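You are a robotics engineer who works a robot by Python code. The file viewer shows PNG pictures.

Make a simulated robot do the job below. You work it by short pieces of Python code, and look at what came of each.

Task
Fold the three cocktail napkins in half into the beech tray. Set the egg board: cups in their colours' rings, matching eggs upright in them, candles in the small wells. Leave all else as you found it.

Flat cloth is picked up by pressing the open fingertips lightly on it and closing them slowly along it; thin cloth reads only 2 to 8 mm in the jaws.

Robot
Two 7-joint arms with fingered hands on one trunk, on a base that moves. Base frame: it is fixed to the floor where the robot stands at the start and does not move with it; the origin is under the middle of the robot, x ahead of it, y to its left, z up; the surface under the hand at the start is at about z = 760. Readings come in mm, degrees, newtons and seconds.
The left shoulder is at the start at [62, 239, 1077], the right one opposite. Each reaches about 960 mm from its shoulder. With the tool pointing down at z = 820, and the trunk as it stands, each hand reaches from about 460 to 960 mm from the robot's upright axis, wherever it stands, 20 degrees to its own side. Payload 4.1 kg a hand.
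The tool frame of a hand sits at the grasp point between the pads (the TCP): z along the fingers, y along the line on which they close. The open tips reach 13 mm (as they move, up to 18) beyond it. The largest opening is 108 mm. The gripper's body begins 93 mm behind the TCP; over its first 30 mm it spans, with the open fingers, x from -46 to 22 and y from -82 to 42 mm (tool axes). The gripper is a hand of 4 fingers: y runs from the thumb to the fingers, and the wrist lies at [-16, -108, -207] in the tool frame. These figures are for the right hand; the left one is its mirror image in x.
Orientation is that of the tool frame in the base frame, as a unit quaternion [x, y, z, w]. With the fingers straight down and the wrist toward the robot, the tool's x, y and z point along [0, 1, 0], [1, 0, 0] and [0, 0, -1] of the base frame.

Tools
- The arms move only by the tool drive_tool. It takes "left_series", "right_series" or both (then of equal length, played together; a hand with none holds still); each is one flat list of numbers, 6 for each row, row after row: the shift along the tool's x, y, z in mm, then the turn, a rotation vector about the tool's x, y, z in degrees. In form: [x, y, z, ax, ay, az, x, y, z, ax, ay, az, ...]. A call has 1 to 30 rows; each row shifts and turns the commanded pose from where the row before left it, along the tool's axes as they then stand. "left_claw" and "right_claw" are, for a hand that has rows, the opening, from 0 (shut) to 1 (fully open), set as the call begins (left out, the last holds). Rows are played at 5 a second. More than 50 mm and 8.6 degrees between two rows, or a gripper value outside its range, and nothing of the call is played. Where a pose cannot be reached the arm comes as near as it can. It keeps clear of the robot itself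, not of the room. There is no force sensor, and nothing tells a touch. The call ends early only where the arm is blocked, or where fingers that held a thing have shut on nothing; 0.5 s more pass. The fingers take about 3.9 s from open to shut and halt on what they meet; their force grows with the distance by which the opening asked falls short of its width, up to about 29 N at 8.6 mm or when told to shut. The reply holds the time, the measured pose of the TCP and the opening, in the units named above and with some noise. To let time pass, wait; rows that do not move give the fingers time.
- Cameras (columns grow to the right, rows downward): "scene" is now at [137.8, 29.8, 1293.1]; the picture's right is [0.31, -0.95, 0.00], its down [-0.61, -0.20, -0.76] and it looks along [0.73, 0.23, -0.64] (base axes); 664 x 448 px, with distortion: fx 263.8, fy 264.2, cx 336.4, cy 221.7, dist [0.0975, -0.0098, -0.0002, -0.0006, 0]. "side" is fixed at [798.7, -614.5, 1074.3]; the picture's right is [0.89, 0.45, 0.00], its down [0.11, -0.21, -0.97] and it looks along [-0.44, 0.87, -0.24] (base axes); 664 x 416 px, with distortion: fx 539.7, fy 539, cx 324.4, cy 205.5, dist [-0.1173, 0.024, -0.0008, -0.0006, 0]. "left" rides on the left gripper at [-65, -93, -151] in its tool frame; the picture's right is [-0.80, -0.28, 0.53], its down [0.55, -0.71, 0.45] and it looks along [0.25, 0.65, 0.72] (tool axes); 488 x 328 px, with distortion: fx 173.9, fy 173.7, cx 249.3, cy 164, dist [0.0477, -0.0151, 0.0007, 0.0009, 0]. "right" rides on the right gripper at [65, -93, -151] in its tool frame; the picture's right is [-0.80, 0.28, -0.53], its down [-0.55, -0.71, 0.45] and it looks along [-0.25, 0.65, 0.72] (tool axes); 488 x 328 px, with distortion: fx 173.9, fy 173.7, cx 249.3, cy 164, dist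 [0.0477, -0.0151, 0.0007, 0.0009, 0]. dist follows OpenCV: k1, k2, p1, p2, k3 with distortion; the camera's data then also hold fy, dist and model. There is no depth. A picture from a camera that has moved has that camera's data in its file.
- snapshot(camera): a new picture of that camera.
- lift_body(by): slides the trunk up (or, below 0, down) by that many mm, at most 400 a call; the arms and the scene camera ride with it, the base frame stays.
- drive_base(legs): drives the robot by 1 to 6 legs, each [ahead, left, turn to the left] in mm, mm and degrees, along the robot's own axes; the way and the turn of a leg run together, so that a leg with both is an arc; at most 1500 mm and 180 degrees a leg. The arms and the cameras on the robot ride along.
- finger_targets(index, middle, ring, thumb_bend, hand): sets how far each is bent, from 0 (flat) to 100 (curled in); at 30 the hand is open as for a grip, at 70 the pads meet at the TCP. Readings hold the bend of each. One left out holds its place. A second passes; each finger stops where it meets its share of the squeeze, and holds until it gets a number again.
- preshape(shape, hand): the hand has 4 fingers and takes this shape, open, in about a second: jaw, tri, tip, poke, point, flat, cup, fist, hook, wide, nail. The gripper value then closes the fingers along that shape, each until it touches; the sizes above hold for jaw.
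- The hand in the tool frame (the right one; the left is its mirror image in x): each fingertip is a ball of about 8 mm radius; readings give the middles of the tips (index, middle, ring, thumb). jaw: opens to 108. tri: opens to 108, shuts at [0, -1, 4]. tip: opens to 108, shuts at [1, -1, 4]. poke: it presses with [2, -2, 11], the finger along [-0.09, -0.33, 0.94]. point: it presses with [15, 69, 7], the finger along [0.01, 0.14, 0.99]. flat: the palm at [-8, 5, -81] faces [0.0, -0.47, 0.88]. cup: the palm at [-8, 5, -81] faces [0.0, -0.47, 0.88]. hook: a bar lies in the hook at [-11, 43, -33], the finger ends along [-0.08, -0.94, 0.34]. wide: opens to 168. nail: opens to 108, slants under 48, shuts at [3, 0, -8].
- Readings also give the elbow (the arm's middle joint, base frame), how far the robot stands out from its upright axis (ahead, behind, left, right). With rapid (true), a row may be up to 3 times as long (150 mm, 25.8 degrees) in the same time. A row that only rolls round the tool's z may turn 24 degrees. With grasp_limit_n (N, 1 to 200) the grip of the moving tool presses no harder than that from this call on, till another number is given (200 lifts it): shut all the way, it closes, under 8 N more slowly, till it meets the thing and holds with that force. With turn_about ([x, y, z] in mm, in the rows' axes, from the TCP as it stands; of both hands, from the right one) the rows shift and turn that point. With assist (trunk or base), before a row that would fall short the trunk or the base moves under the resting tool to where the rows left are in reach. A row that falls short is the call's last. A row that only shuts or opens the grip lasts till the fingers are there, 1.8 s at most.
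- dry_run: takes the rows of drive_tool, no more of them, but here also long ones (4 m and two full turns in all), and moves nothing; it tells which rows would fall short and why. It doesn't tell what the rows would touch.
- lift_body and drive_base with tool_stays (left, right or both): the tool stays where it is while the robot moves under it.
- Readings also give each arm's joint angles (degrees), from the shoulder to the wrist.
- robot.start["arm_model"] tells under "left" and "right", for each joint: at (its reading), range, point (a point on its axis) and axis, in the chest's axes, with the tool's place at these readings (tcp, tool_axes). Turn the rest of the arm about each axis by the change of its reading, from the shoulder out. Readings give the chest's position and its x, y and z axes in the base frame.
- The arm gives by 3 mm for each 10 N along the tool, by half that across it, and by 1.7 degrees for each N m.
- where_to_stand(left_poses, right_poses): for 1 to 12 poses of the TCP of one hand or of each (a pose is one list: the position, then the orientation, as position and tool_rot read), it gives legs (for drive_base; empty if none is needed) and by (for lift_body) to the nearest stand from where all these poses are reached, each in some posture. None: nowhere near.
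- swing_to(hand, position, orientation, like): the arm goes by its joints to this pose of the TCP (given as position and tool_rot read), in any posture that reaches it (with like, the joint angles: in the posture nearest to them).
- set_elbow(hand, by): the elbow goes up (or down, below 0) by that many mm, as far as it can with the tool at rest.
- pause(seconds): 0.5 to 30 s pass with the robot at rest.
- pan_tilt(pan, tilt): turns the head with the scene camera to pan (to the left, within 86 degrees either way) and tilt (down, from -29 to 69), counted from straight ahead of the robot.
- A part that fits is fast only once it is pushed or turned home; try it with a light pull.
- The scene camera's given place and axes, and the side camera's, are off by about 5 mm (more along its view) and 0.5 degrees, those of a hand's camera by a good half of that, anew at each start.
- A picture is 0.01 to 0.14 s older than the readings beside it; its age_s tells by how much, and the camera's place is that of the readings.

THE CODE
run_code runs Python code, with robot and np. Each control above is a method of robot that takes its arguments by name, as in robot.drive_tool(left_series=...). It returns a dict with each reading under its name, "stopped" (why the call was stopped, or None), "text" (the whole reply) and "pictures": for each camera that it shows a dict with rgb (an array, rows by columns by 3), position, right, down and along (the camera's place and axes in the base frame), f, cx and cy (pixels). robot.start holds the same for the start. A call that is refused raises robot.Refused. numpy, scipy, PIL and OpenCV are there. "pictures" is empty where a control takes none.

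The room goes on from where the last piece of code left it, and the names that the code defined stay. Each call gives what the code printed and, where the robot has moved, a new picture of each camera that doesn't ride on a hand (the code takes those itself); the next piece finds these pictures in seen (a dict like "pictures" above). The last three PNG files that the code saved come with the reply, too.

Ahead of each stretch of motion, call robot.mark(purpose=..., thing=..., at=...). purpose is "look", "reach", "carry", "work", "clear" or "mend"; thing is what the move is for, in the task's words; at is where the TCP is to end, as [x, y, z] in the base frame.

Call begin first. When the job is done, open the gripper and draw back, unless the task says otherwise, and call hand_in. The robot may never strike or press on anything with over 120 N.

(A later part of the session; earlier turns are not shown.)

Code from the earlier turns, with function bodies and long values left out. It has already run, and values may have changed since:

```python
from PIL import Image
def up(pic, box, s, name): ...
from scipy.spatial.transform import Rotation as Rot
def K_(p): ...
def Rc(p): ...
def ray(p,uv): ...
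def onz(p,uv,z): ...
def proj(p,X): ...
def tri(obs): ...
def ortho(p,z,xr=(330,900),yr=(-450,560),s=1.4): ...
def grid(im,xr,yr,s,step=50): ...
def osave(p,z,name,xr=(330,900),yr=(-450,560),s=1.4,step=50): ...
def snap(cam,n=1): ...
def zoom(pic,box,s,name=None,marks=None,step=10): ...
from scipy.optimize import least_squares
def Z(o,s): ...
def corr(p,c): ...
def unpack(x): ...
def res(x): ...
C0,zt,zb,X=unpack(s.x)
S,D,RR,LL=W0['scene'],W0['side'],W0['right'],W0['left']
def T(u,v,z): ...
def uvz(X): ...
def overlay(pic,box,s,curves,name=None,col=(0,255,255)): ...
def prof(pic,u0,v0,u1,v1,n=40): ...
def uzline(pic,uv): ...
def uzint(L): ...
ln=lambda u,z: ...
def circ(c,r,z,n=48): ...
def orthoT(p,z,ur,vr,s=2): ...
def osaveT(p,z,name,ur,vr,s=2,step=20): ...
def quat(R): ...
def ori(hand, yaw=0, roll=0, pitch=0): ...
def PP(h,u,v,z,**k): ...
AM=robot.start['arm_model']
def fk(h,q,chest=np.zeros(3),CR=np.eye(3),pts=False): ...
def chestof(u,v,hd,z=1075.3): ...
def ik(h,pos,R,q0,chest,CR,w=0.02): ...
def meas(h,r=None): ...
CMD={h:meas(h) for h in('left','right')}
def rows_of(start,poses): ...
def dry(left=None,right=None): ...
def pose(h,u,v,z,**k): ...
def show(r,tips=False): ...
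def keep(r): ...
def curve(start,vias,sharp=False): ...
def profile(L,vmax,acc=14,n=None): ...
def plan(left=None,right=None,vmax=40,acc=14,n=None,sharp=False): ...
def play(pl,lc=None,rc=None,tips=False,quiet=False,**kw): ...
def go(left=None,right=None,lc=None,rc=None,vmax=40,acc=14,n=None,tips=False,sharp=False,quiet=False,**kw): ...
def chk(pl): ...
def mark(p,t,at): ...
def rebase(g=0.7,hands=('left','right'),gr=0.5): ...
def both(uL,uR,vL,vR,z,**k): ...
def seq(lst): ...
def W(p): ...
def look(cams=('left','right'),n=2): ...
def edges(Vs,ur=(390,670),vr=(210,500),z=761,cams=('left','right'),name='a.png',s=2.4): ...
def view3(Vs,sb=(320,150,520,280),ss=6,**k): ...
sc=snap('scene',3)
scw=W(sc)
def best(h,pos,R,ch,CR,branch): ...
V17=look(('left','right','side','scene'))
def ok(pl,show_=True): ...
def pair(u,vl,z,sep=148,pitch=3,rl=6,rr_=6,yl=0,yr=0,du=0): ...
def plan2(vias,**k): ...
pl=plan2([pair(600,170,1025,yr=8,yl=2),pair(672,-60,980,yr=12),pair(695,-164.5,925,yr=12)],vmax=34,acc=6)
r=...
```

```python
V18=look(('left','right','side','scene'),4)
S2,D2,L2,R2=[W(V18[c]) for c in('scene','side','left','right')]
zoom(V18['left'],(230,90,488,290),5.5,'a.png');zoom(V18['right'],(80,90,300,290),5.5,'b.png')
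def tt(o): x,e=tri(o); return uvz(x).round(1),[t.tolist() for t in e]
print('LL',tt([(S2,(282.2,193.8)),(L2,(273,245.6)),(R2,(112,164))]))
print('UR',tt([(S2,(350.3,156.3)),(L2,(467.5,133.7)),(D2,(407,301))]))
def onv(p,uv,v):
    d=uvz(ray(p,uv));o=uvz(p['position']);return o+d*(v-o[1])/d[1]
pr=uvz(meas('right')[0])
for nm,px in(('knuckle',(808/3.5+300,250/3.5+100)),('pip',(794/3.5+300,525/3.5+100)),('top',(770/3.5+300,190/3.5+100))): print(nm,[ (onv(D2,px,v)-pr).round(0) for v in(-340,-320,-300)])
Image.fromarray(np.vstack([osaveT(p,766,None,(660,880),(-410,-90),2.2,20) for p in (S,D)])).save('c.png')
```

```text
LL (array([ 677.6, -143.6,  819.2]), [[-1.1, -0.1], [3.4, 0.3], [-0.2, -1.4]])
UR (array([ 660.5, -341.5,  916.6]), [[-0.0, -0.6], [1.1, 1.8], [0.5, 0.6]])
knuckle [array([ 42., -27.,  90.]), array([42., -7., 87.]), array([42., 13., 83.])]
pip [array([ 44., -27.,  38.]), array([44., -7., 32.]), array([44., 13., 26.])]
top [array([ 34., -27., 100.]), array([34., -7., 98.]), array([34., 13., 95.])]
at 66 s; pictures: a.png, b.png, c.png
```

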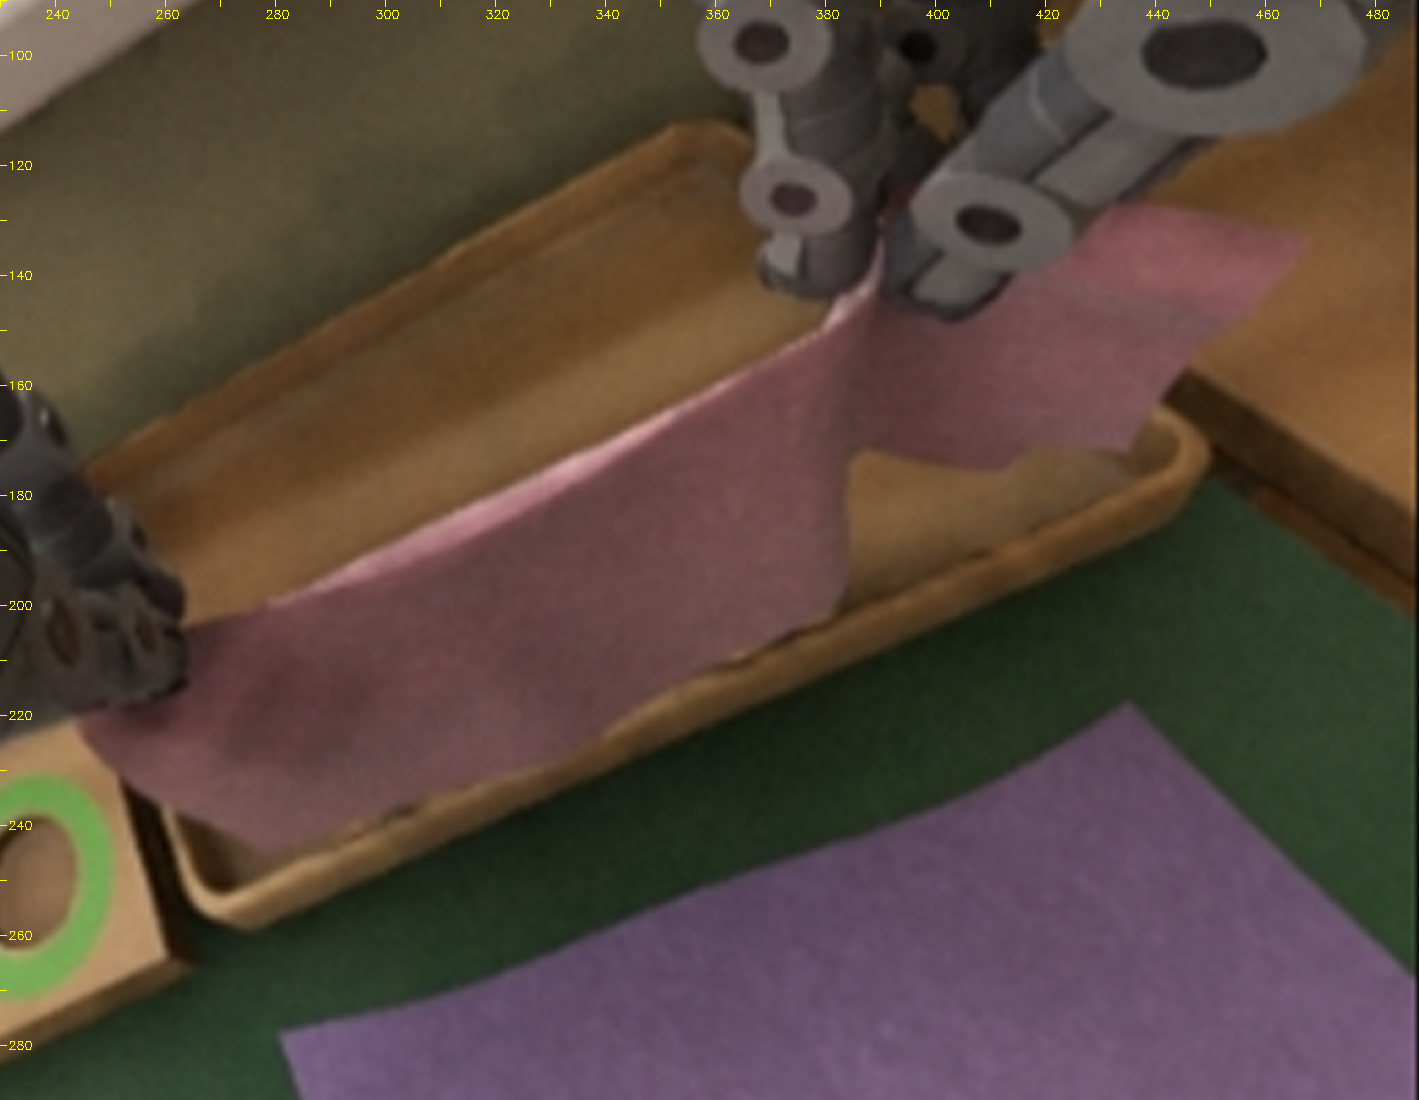

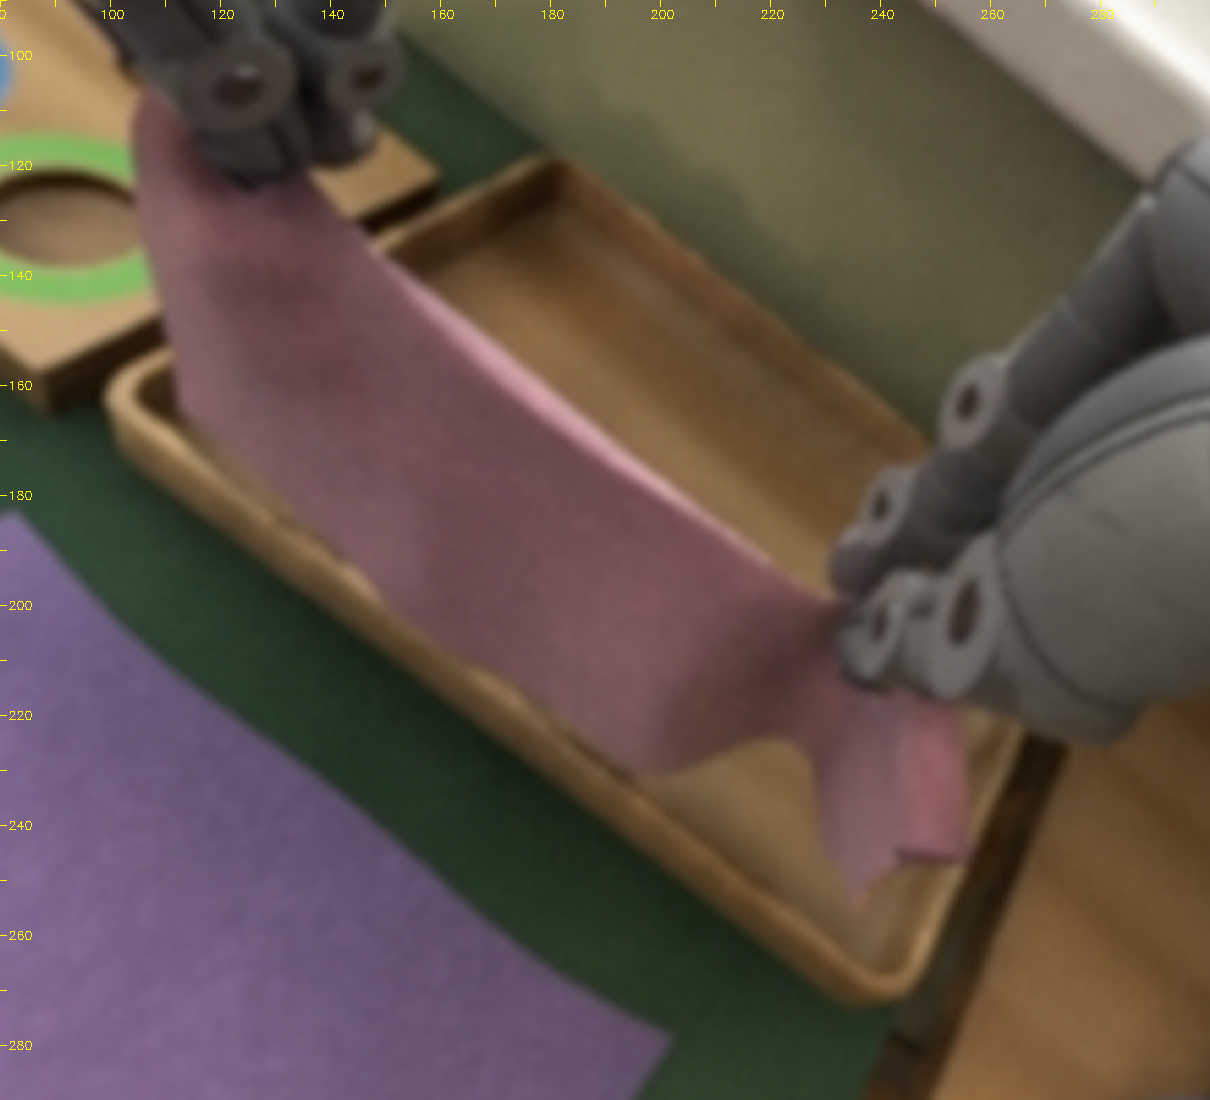

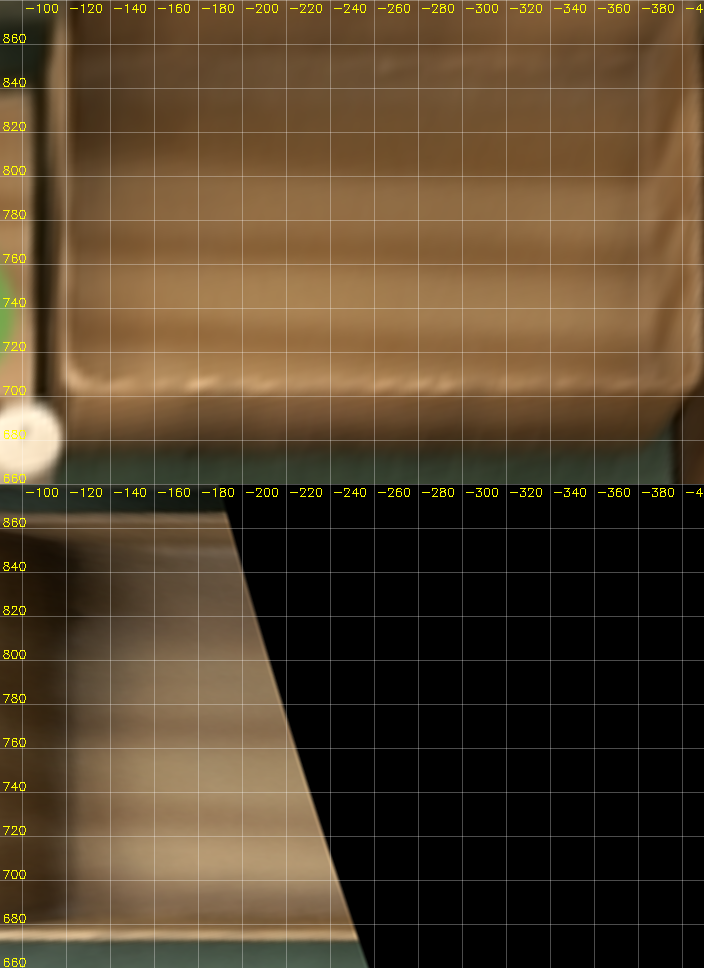

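```python
k=dict(sep=153,yr=22,rl=4,rr_=2,pitch=2)
vl=-163
pl=plan2([pair(672,vl,905,**k),pair(667,vl,884,**k),pair(700,vl,872,**k),pair(742,vl,832,**k),pair(770,vl,801,**k),pair(790,vl,790,**k),pair(806,vl,788,**k)],vmax=13,acc=4)
print(len(pl['left']))
if ok(pl):
    mark('work','pink cocktail napkin',T(806,vl-153,788))
    r=play(pl)
    def viewT(Vs,z=768):
        Image.fromarray(np.hstack([zoom(Vs[c],(0,0,488,328),1.6,step=0) for c in('left','right')])).save('b.png');zoom(Vs['side'],(400,220,664,416),5,'c.png')
        Image.fromarray(np.vstack([np.hstack([osaveT(W(Vs[c]),z,None,(660,880),(-410,-90),2.2,20) for c in cs]) for cs in(('left','right'),('scene','side'))])).save('a.png')
    ALL=('left','right','side','scene')
    V19=look(ALL);viewT(V19)
```

```text
23
right hand would fall short: row 20, 21, 22 (row 20: joint 7 at its end (1 is at the shoulder); short by 8.0 mm and 0.0 degrees; another posture of the arm reaches the last pose; with assist the robot looks for a place from which the rows are in reach)
left fingertips at the last pose, as now bent (base frame): [[821.0, -84.0, 785.0], [818.0, -69.0, 783.0], [816.0, -50.0, 786.0], [811.0, -80.0, 784.0]]
right fingertips at the last pose, as now bent (base frame): [[831.0, -221.0, 784.0], [841.0, -238.0, 782.0], [847.0, -254.0, 785.0], [825.0, -234.0, 783.0]]
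at 66 s; pictures: scene, side
```

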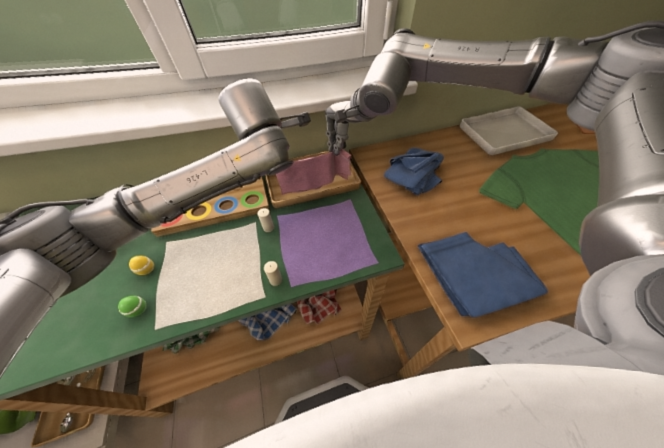

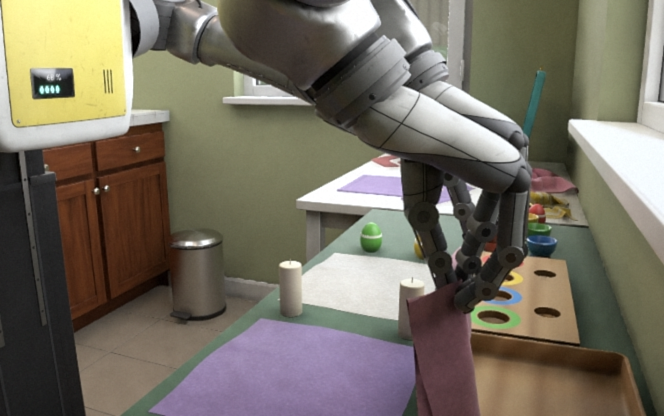

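```python
def laypath(vl,sep,ys,rr_,zend=788,uend=806,extra=False):
    us=[(672,905),(667,884),(700,872),(742,832),(770,801+zend-788),(790,zend+2),(uend,zend)]
    if extra: us+=[(uend+14,zend+3)]; ys=ys+[ys[-1]]
    return plan2([pair(u,vl,z,sep=sep,yr=y,rl=4,rr_=rr_,pitch=2) for (u,z),y in zip(us,ys)],vmax=13,acc=4)
for ye in (16,12,8,4):
    for rr_ in (2,6):
        pl=laypath(-163,153,[22,22,22,20,(20+ye)/2,ye,ye],rr_,extra=True)
        print(ye,rr_,ok(pl,False))
```

```text
16 2 True
16 6 False
12 2 True
12 6 True
8 2 True
8 6 True
4 2 True
4 6 True
at 66 s; pictures: scene, side
```

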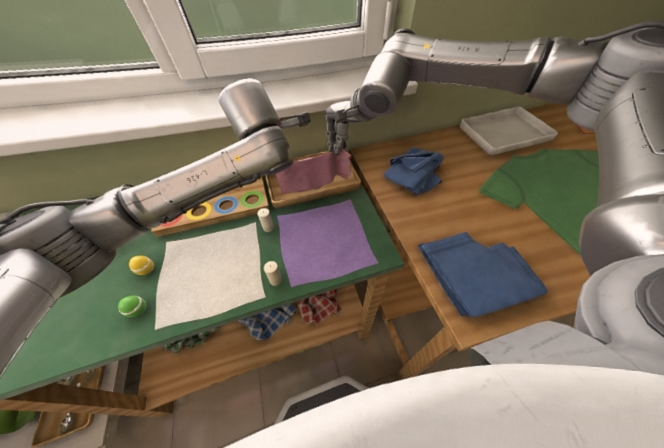

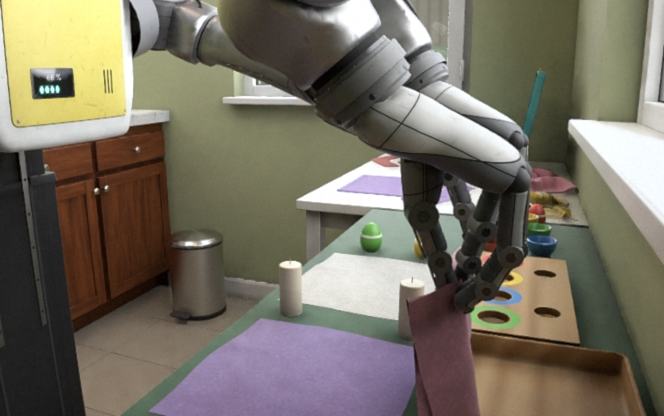

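```python
def viewT(Vs,z=768):
    Image.fromarray(np.hstack([zoom(Vs[c],(0,0,488,328),1.6,step=0) for c in('left','right')])).save('b.png');zoom(Vs['side'],(400,220,664,416),5,'c.png')
    Image.fromarray(np.vstack([np.hstack([osaveT(W(Vs[c]),z,None,(660,880),(-410,-90),2.2,20) for c in cs]) for cs in(('left','right'),('scene','side'))])).save('a.png')
ALL=('left','right','side','scene')
pl=laypath(-163,153,[22,22,22,20,16,13,13],2)
if ok(pl):
    mark('work','pink cocktail napkin',T(806,-316,788))
    r=play(pl)
    V19=look(ALL);viewT(V19)
```

```text
left uvz [ 806.28 -162.97  787.9 ] err [ 0.28  0.03 -0.1 ] rot [-0.08  0.03  0.17] w 0.0 bend [70.0, 71.0, 71.0, 70.0] elbow [ 443.  106. 1015.] q [ 64.  11. -67.  60.  28. -61.  72.]
right uvz [ 805.08 -315.98  787.1 ] err [-0.92  0.02 -0.9 ] rot [ 0.05 -0.06 -0.  ] w 0.0 bend [70.0, 71.0, 71.0, 70.0] elbow [ 423. -530. 1093.] q [  65.   45.  -72.   58. -108.   37. -160.]
t 71.0 base [16.7, -113.7, 6.0] chest [25.9, -109.1, 1171.5]
at 72 s; pictures: scene, side, b.png, c.png, a.png
```

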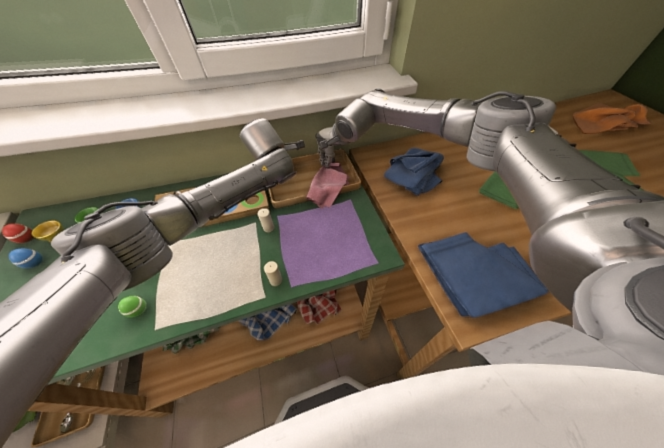

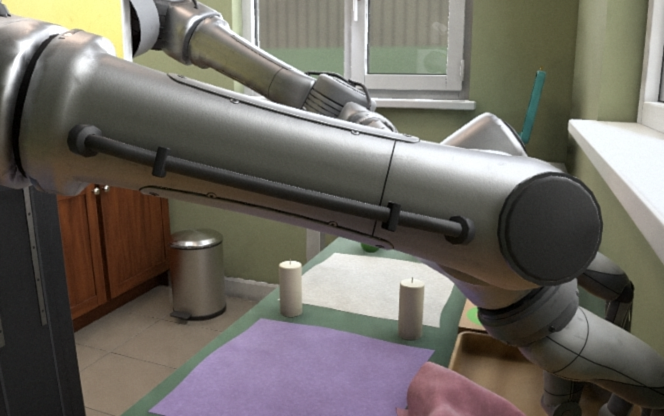

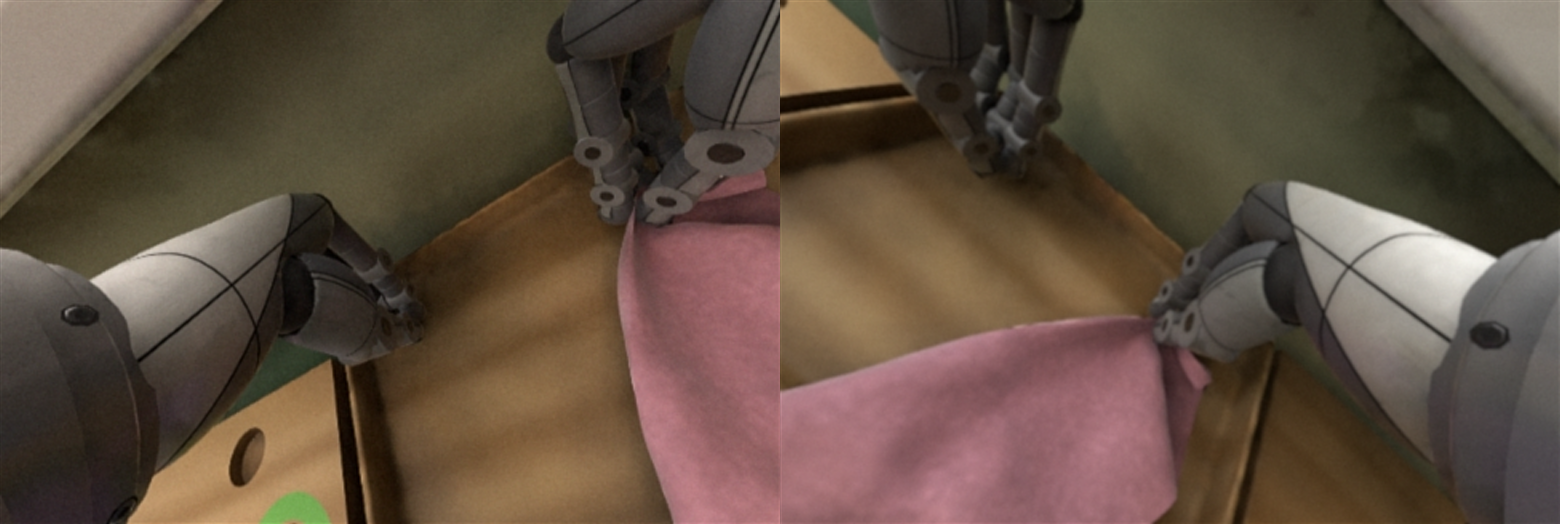

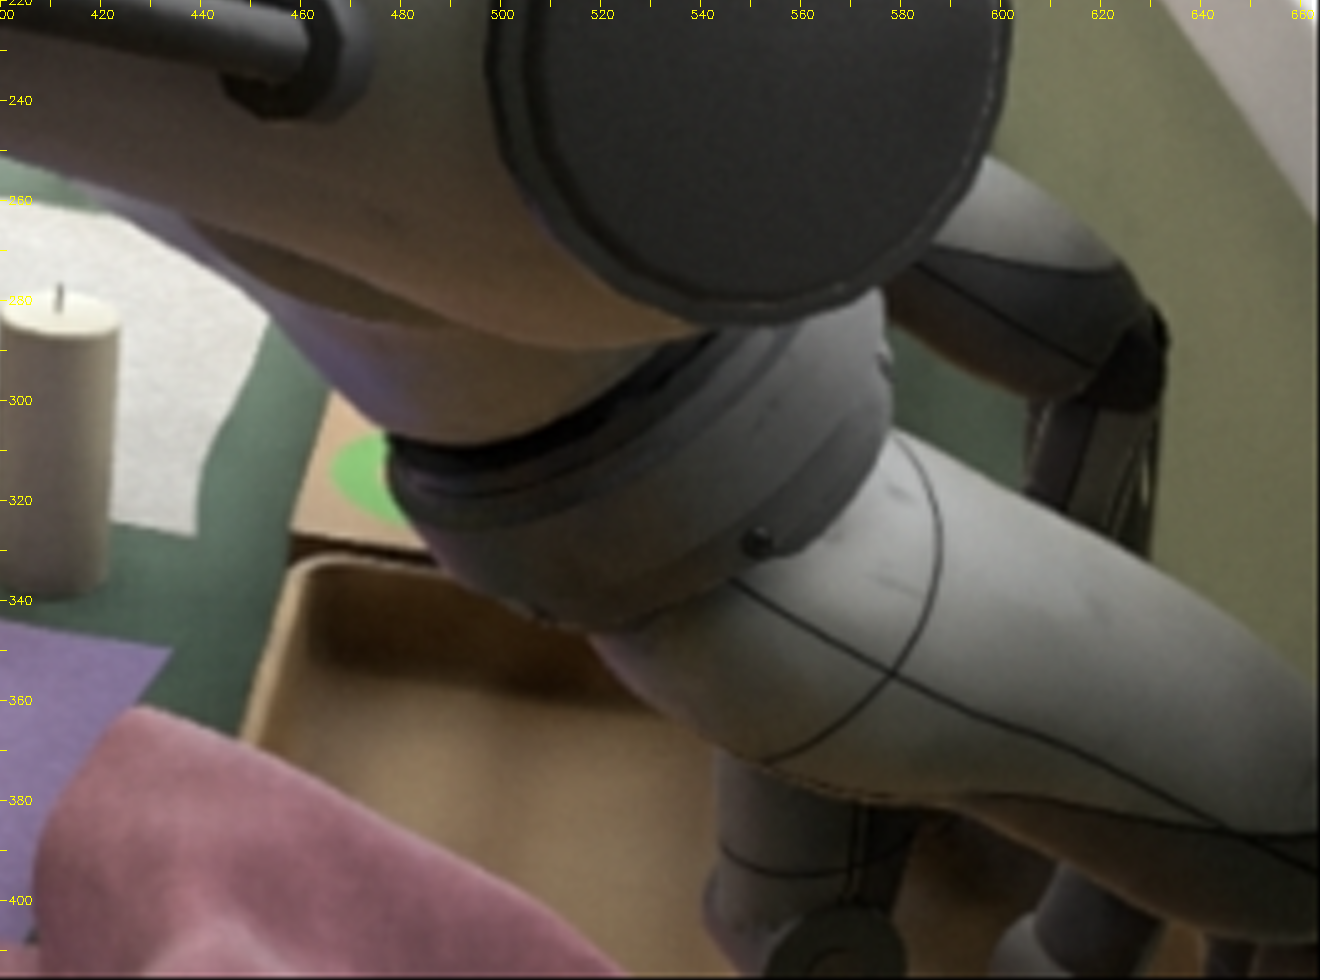

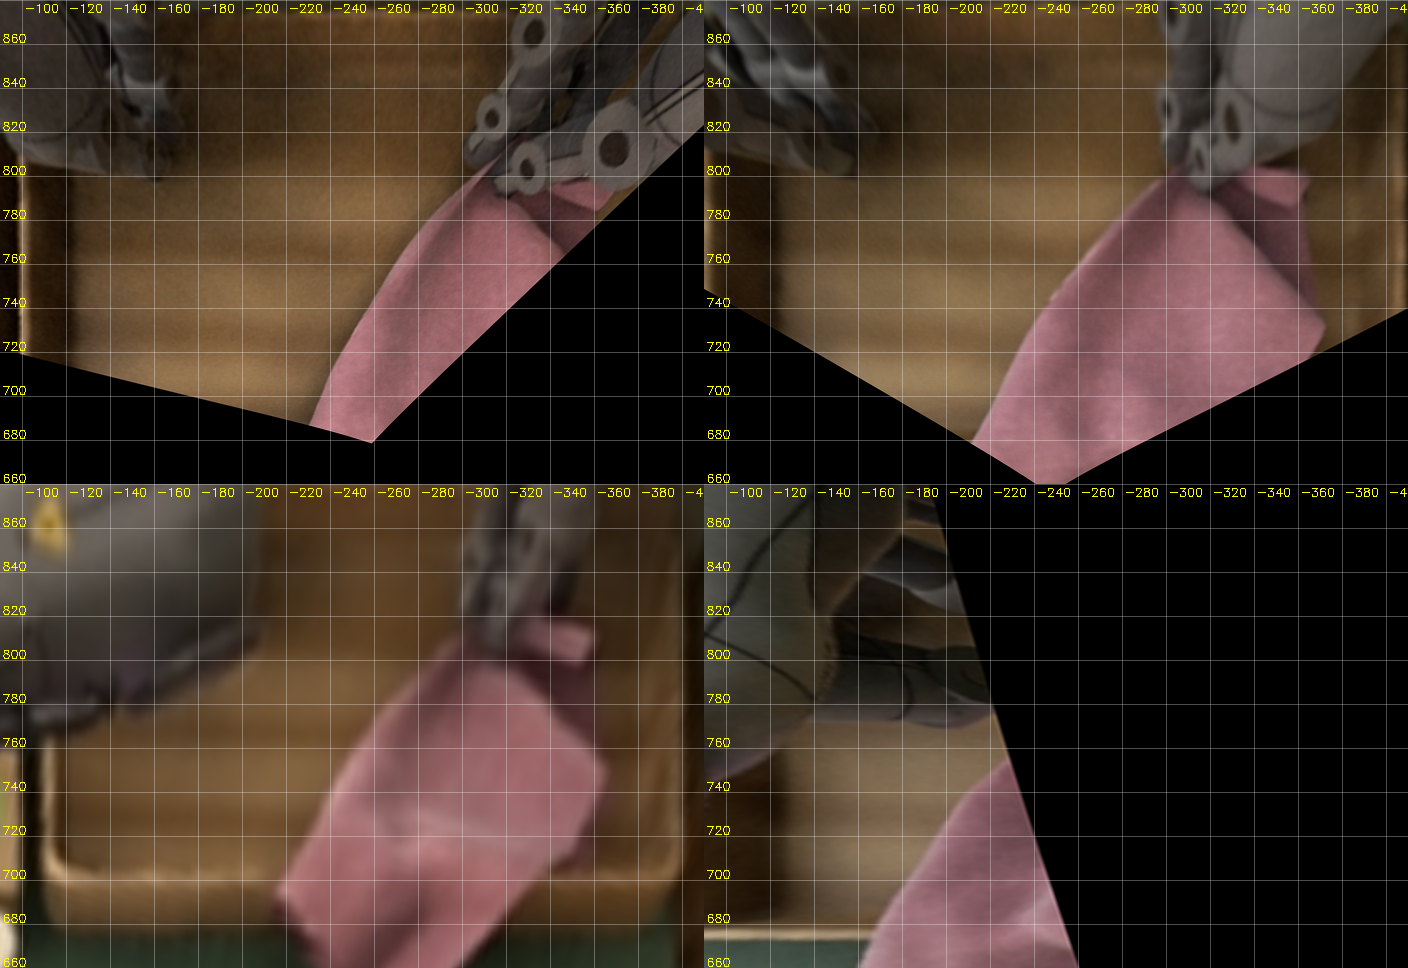

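```python
V19=look(ALL,4)
zoom(V19['scene'],(270,140,380,230),12,'a.png');zoom(V19['side'],(370,340,540,416),9,'b.png');zoom(V19['right'],(0,150,300,328),5,'c.png');
S2,D2,L2,R2=[W(V19[c]) for c in('scene','side','left','right')]
```

```text
at 75 s; pictures: a.png, b.png, c.png
```

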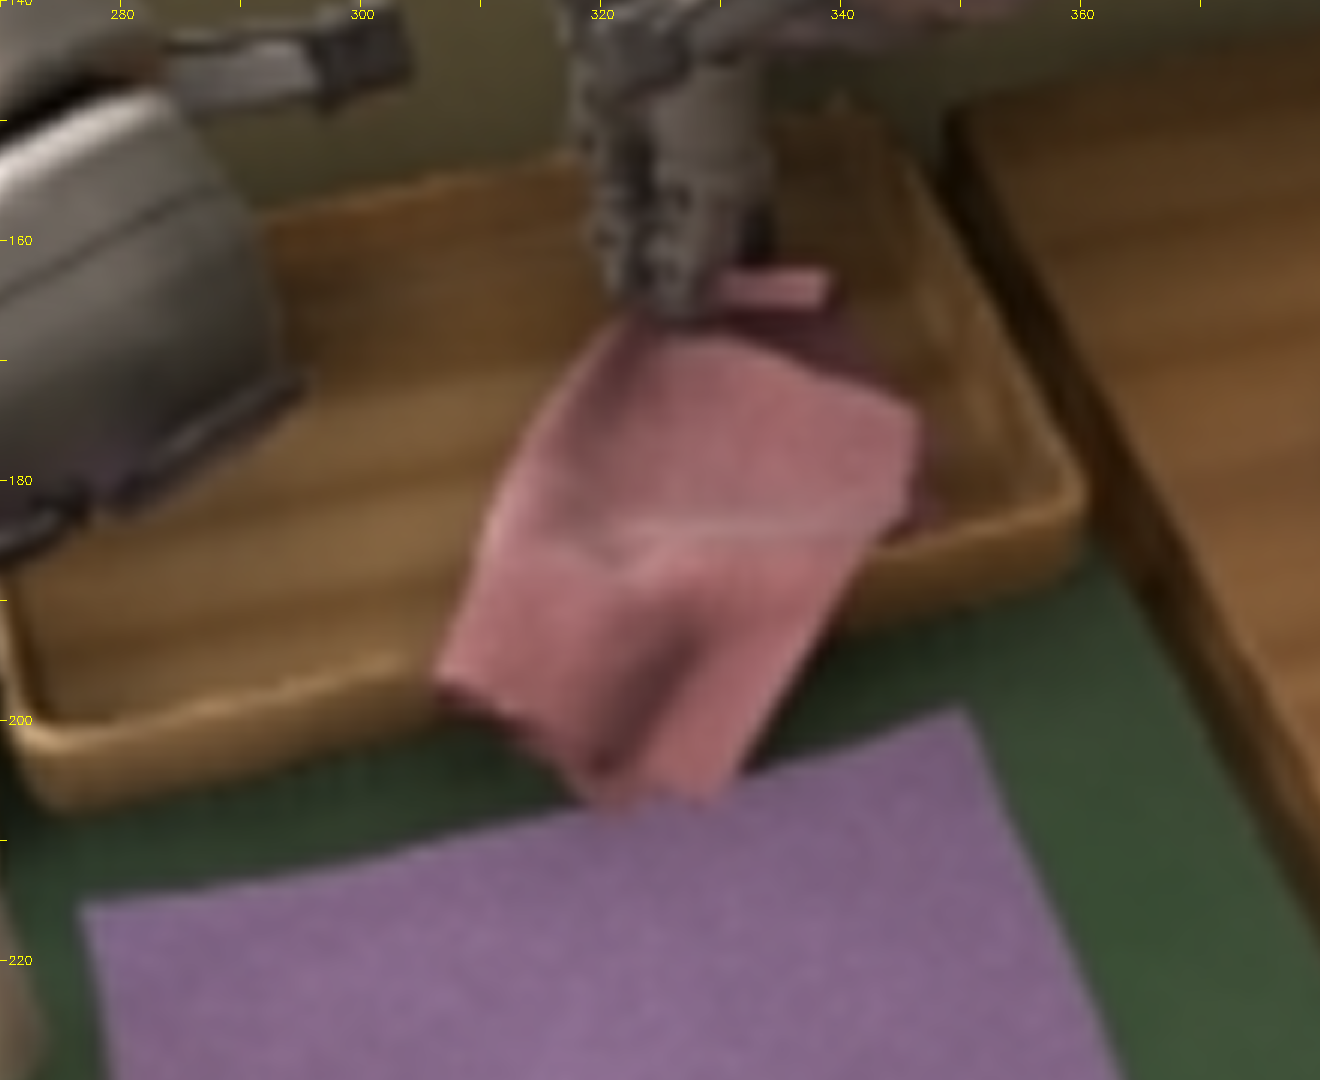

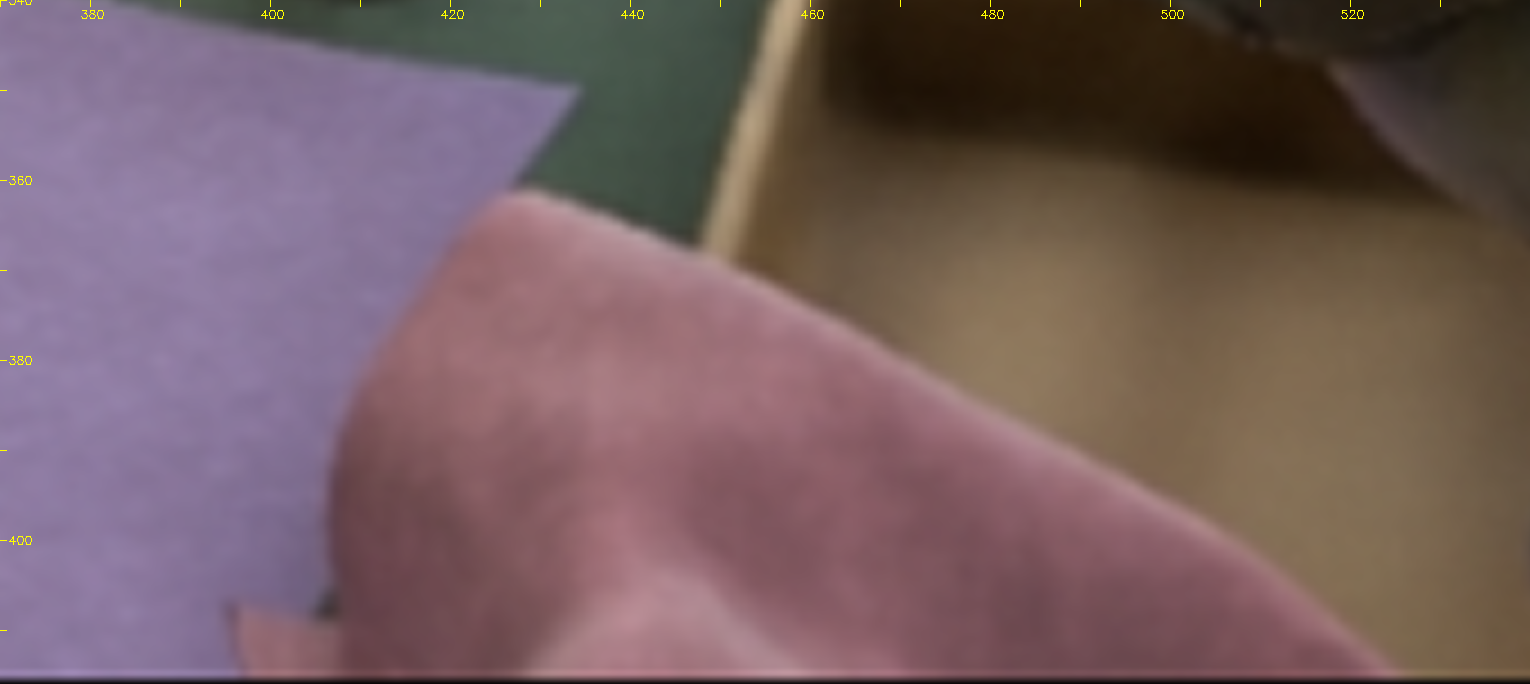

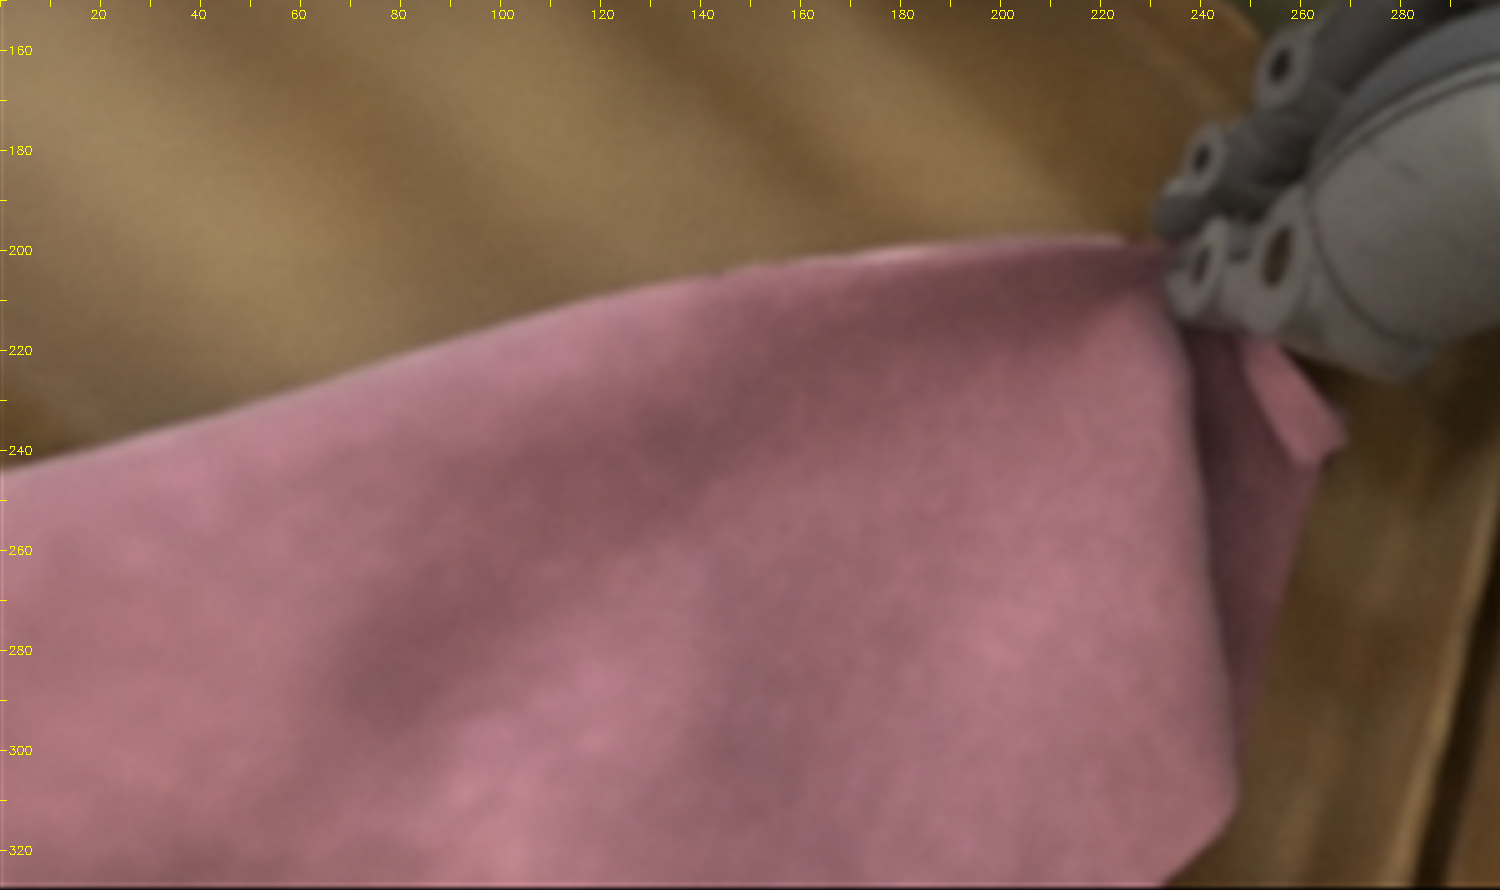

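```python
print('fold end',tt([(S2,(306.3,196.3)),(D2,(428,361))]))
pl=plan([pose('left',770,-150,835,roll=8,pitch=2),pose('left',700,-130,885,roll=20,pitch=2),pose('left',675,-135,915,roll=30,pitch=2)],
        [pose('right',770,-316,830,roll=4,yaw=13,pitch=2),pose('right',700,-320,900,roll=10,yaw=8,pitch=2),pose('right',675,-325,990,roll=20,yaw=4,pitch=2)],vmax=22,acc=5)
print(len(pl['left']))
if ok(pl):
    mark('mend','pink cocktail napkin',T(675,-325,990))
    r=play(pl,lc=0.5)
    V20=look(ALL,3)
    Image.fromarray(np.hstack([zoom(V20[c],(0,0,488,328),1.6,step=0) for c in('left','right')])).save('b.png');zoom(V20['side'],(300,100,664,416),3.5,'c.png');zoom(V20['scene'],(240,90,400,230),8,'a.png');
```

```text
fold end (array([ 660.5, -212.2,  801.1]), [[0.6, 0.7], [2.1, -1.6]])
16
left uvz [ 675.76 -135.28  914.7 ] err [ 0.76 -0.28 -0.3 ] rot [ 0.43 -0.15  0.14] w 54.4 bend [50.0, 50.0, 50.0, 49.0] elbow [392. 258. 974.] q [ 49.  30. -52. 110.  28. -71.  86.]
right uvz [ 674.43 -325.88  989.  ] err [-0.57 -0.88 -1.  ] rot [ 0.17 -0.16 -0.12] w 0.0 bend [70.0, 71.0, 71.0, 70.0] elbow [ 327. -654. 1197.] q [  67.   72.  -63.   98. -101.   47. -132.]
t 80.9 base [16.7, -113.7, 6.0] chest [24.9, -109.1, 1171.1]
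at 82 s; pictures: scene, side, b.png, c.png, a.png
```

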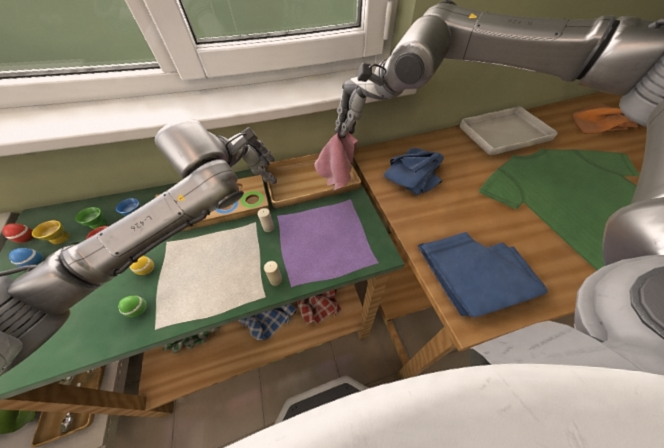

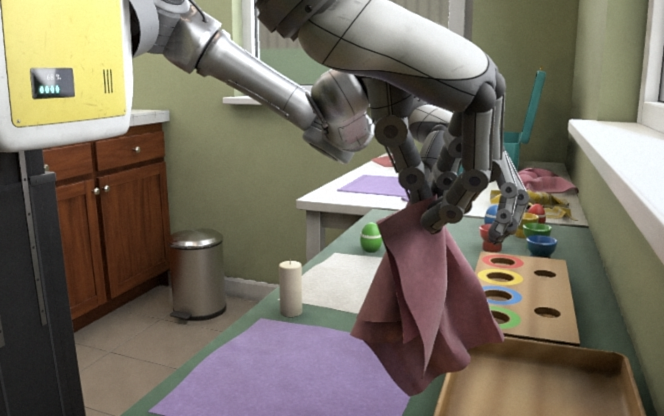

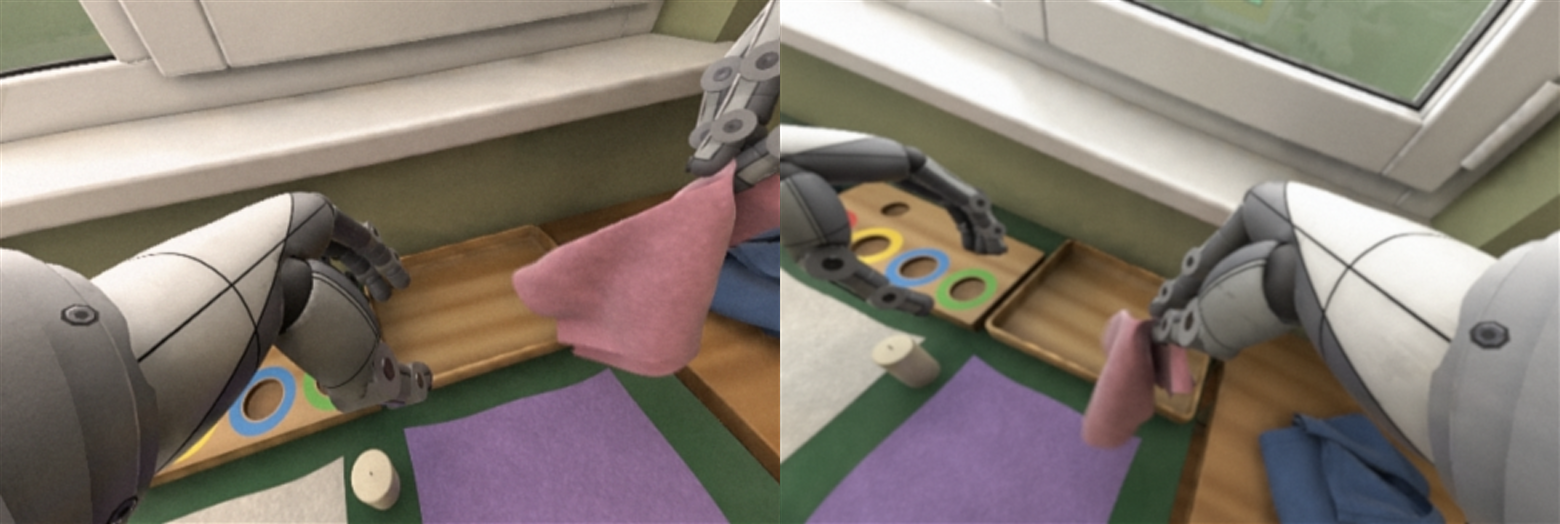

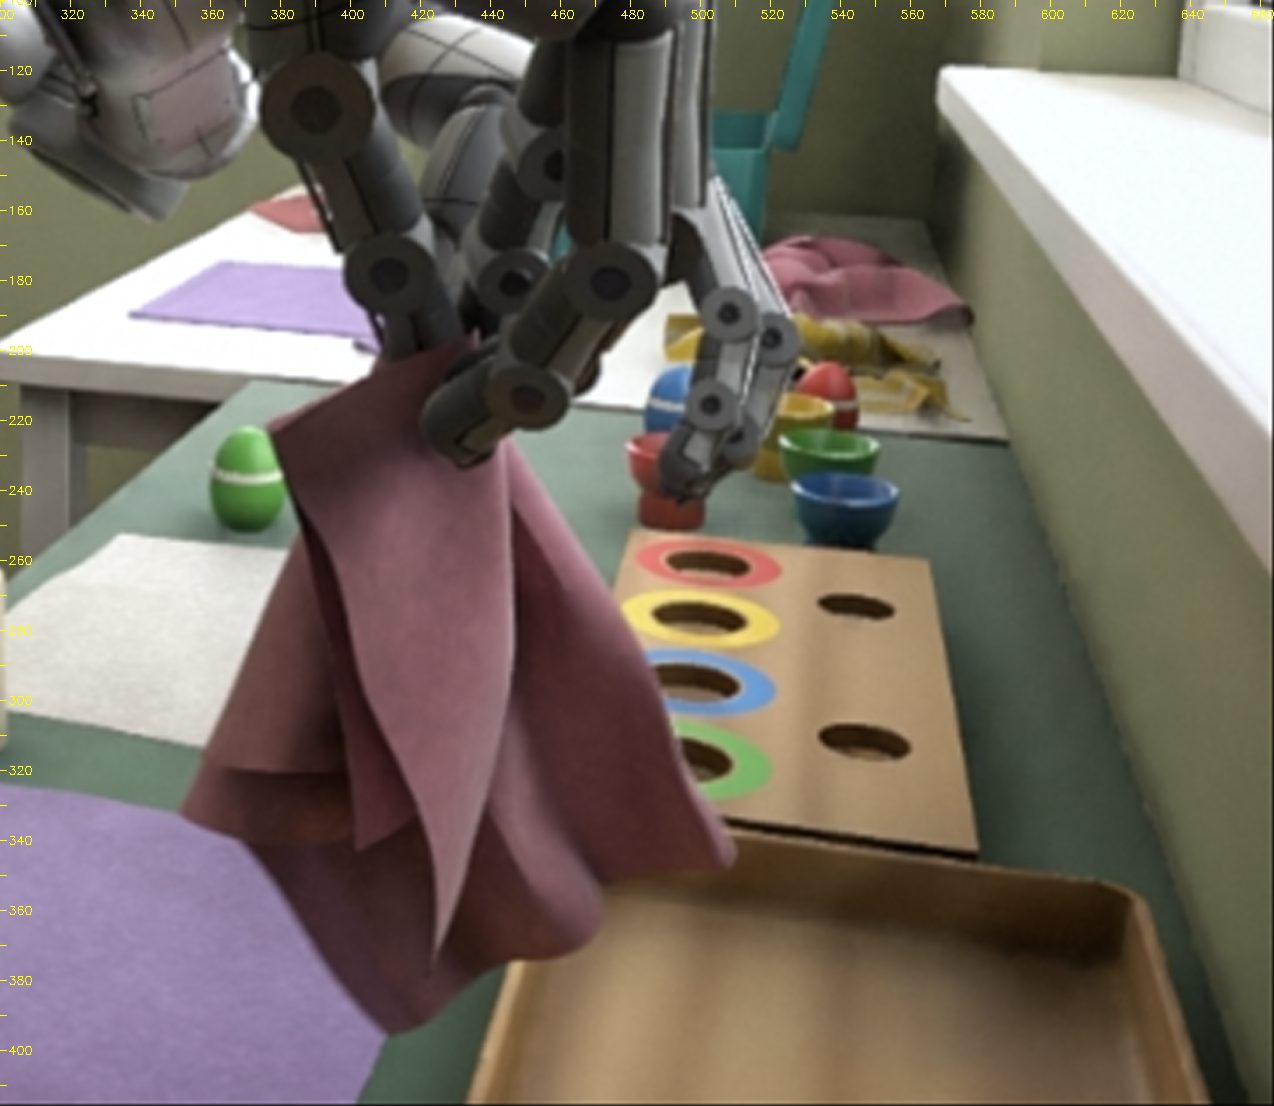

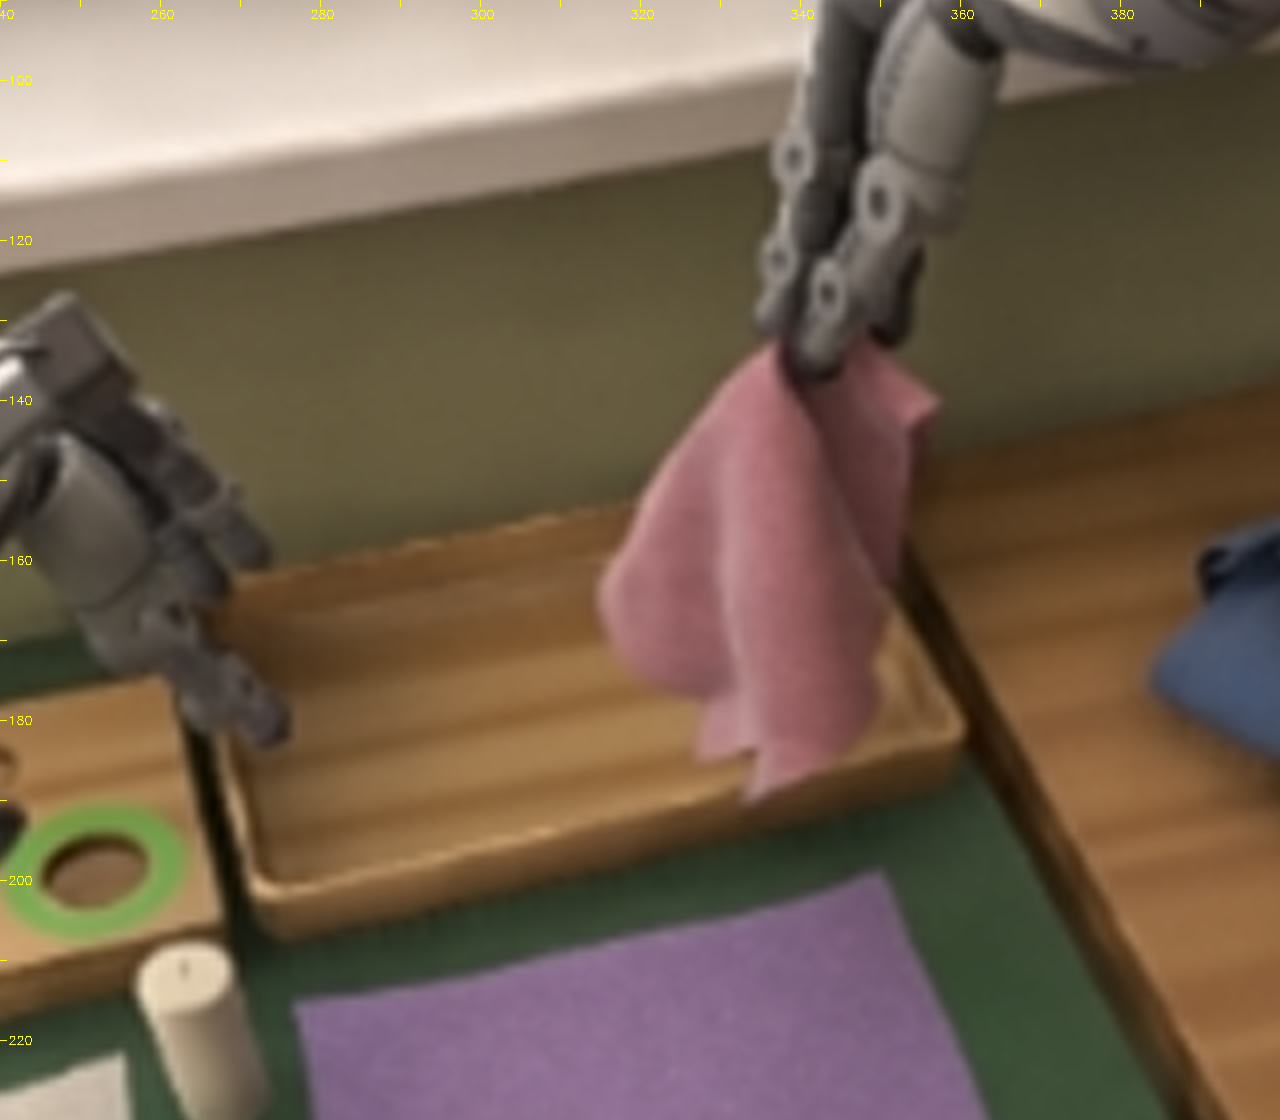

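```python
S2,D2,L2,R2=[W(V20[c]) for c in('scene','side','left','right')]
zoom(V20['left'],(300,90,488,250),7,'a.png');zoom(V20['right'],(170,170,290,290),9,'b.png');zoom(V20['side'],(420,200,540,400),6,'c.png')
print(tt([(S2,(314.8,165)),(D2,(510,344)),(L2,(321,172))]))
print(tt([(S2,(314.8,165)),(D2,(510,344)),(L2,(321,172)),(R2,(210.6,195))]))
```

```text
(array([ 730.7, -259.6,  852.5]), [[0.3, -0.7], [-3.9, 1.6], [-1.8, -0.6]])
(array([ 731.3, -260. ,  852.6]), [[0.3, -0.9], [-3.2, 1.9], [-1.8, -0.9], [-0.6, 0.6]])
at 82 s; pictures: a.png, b.png, c.png
```

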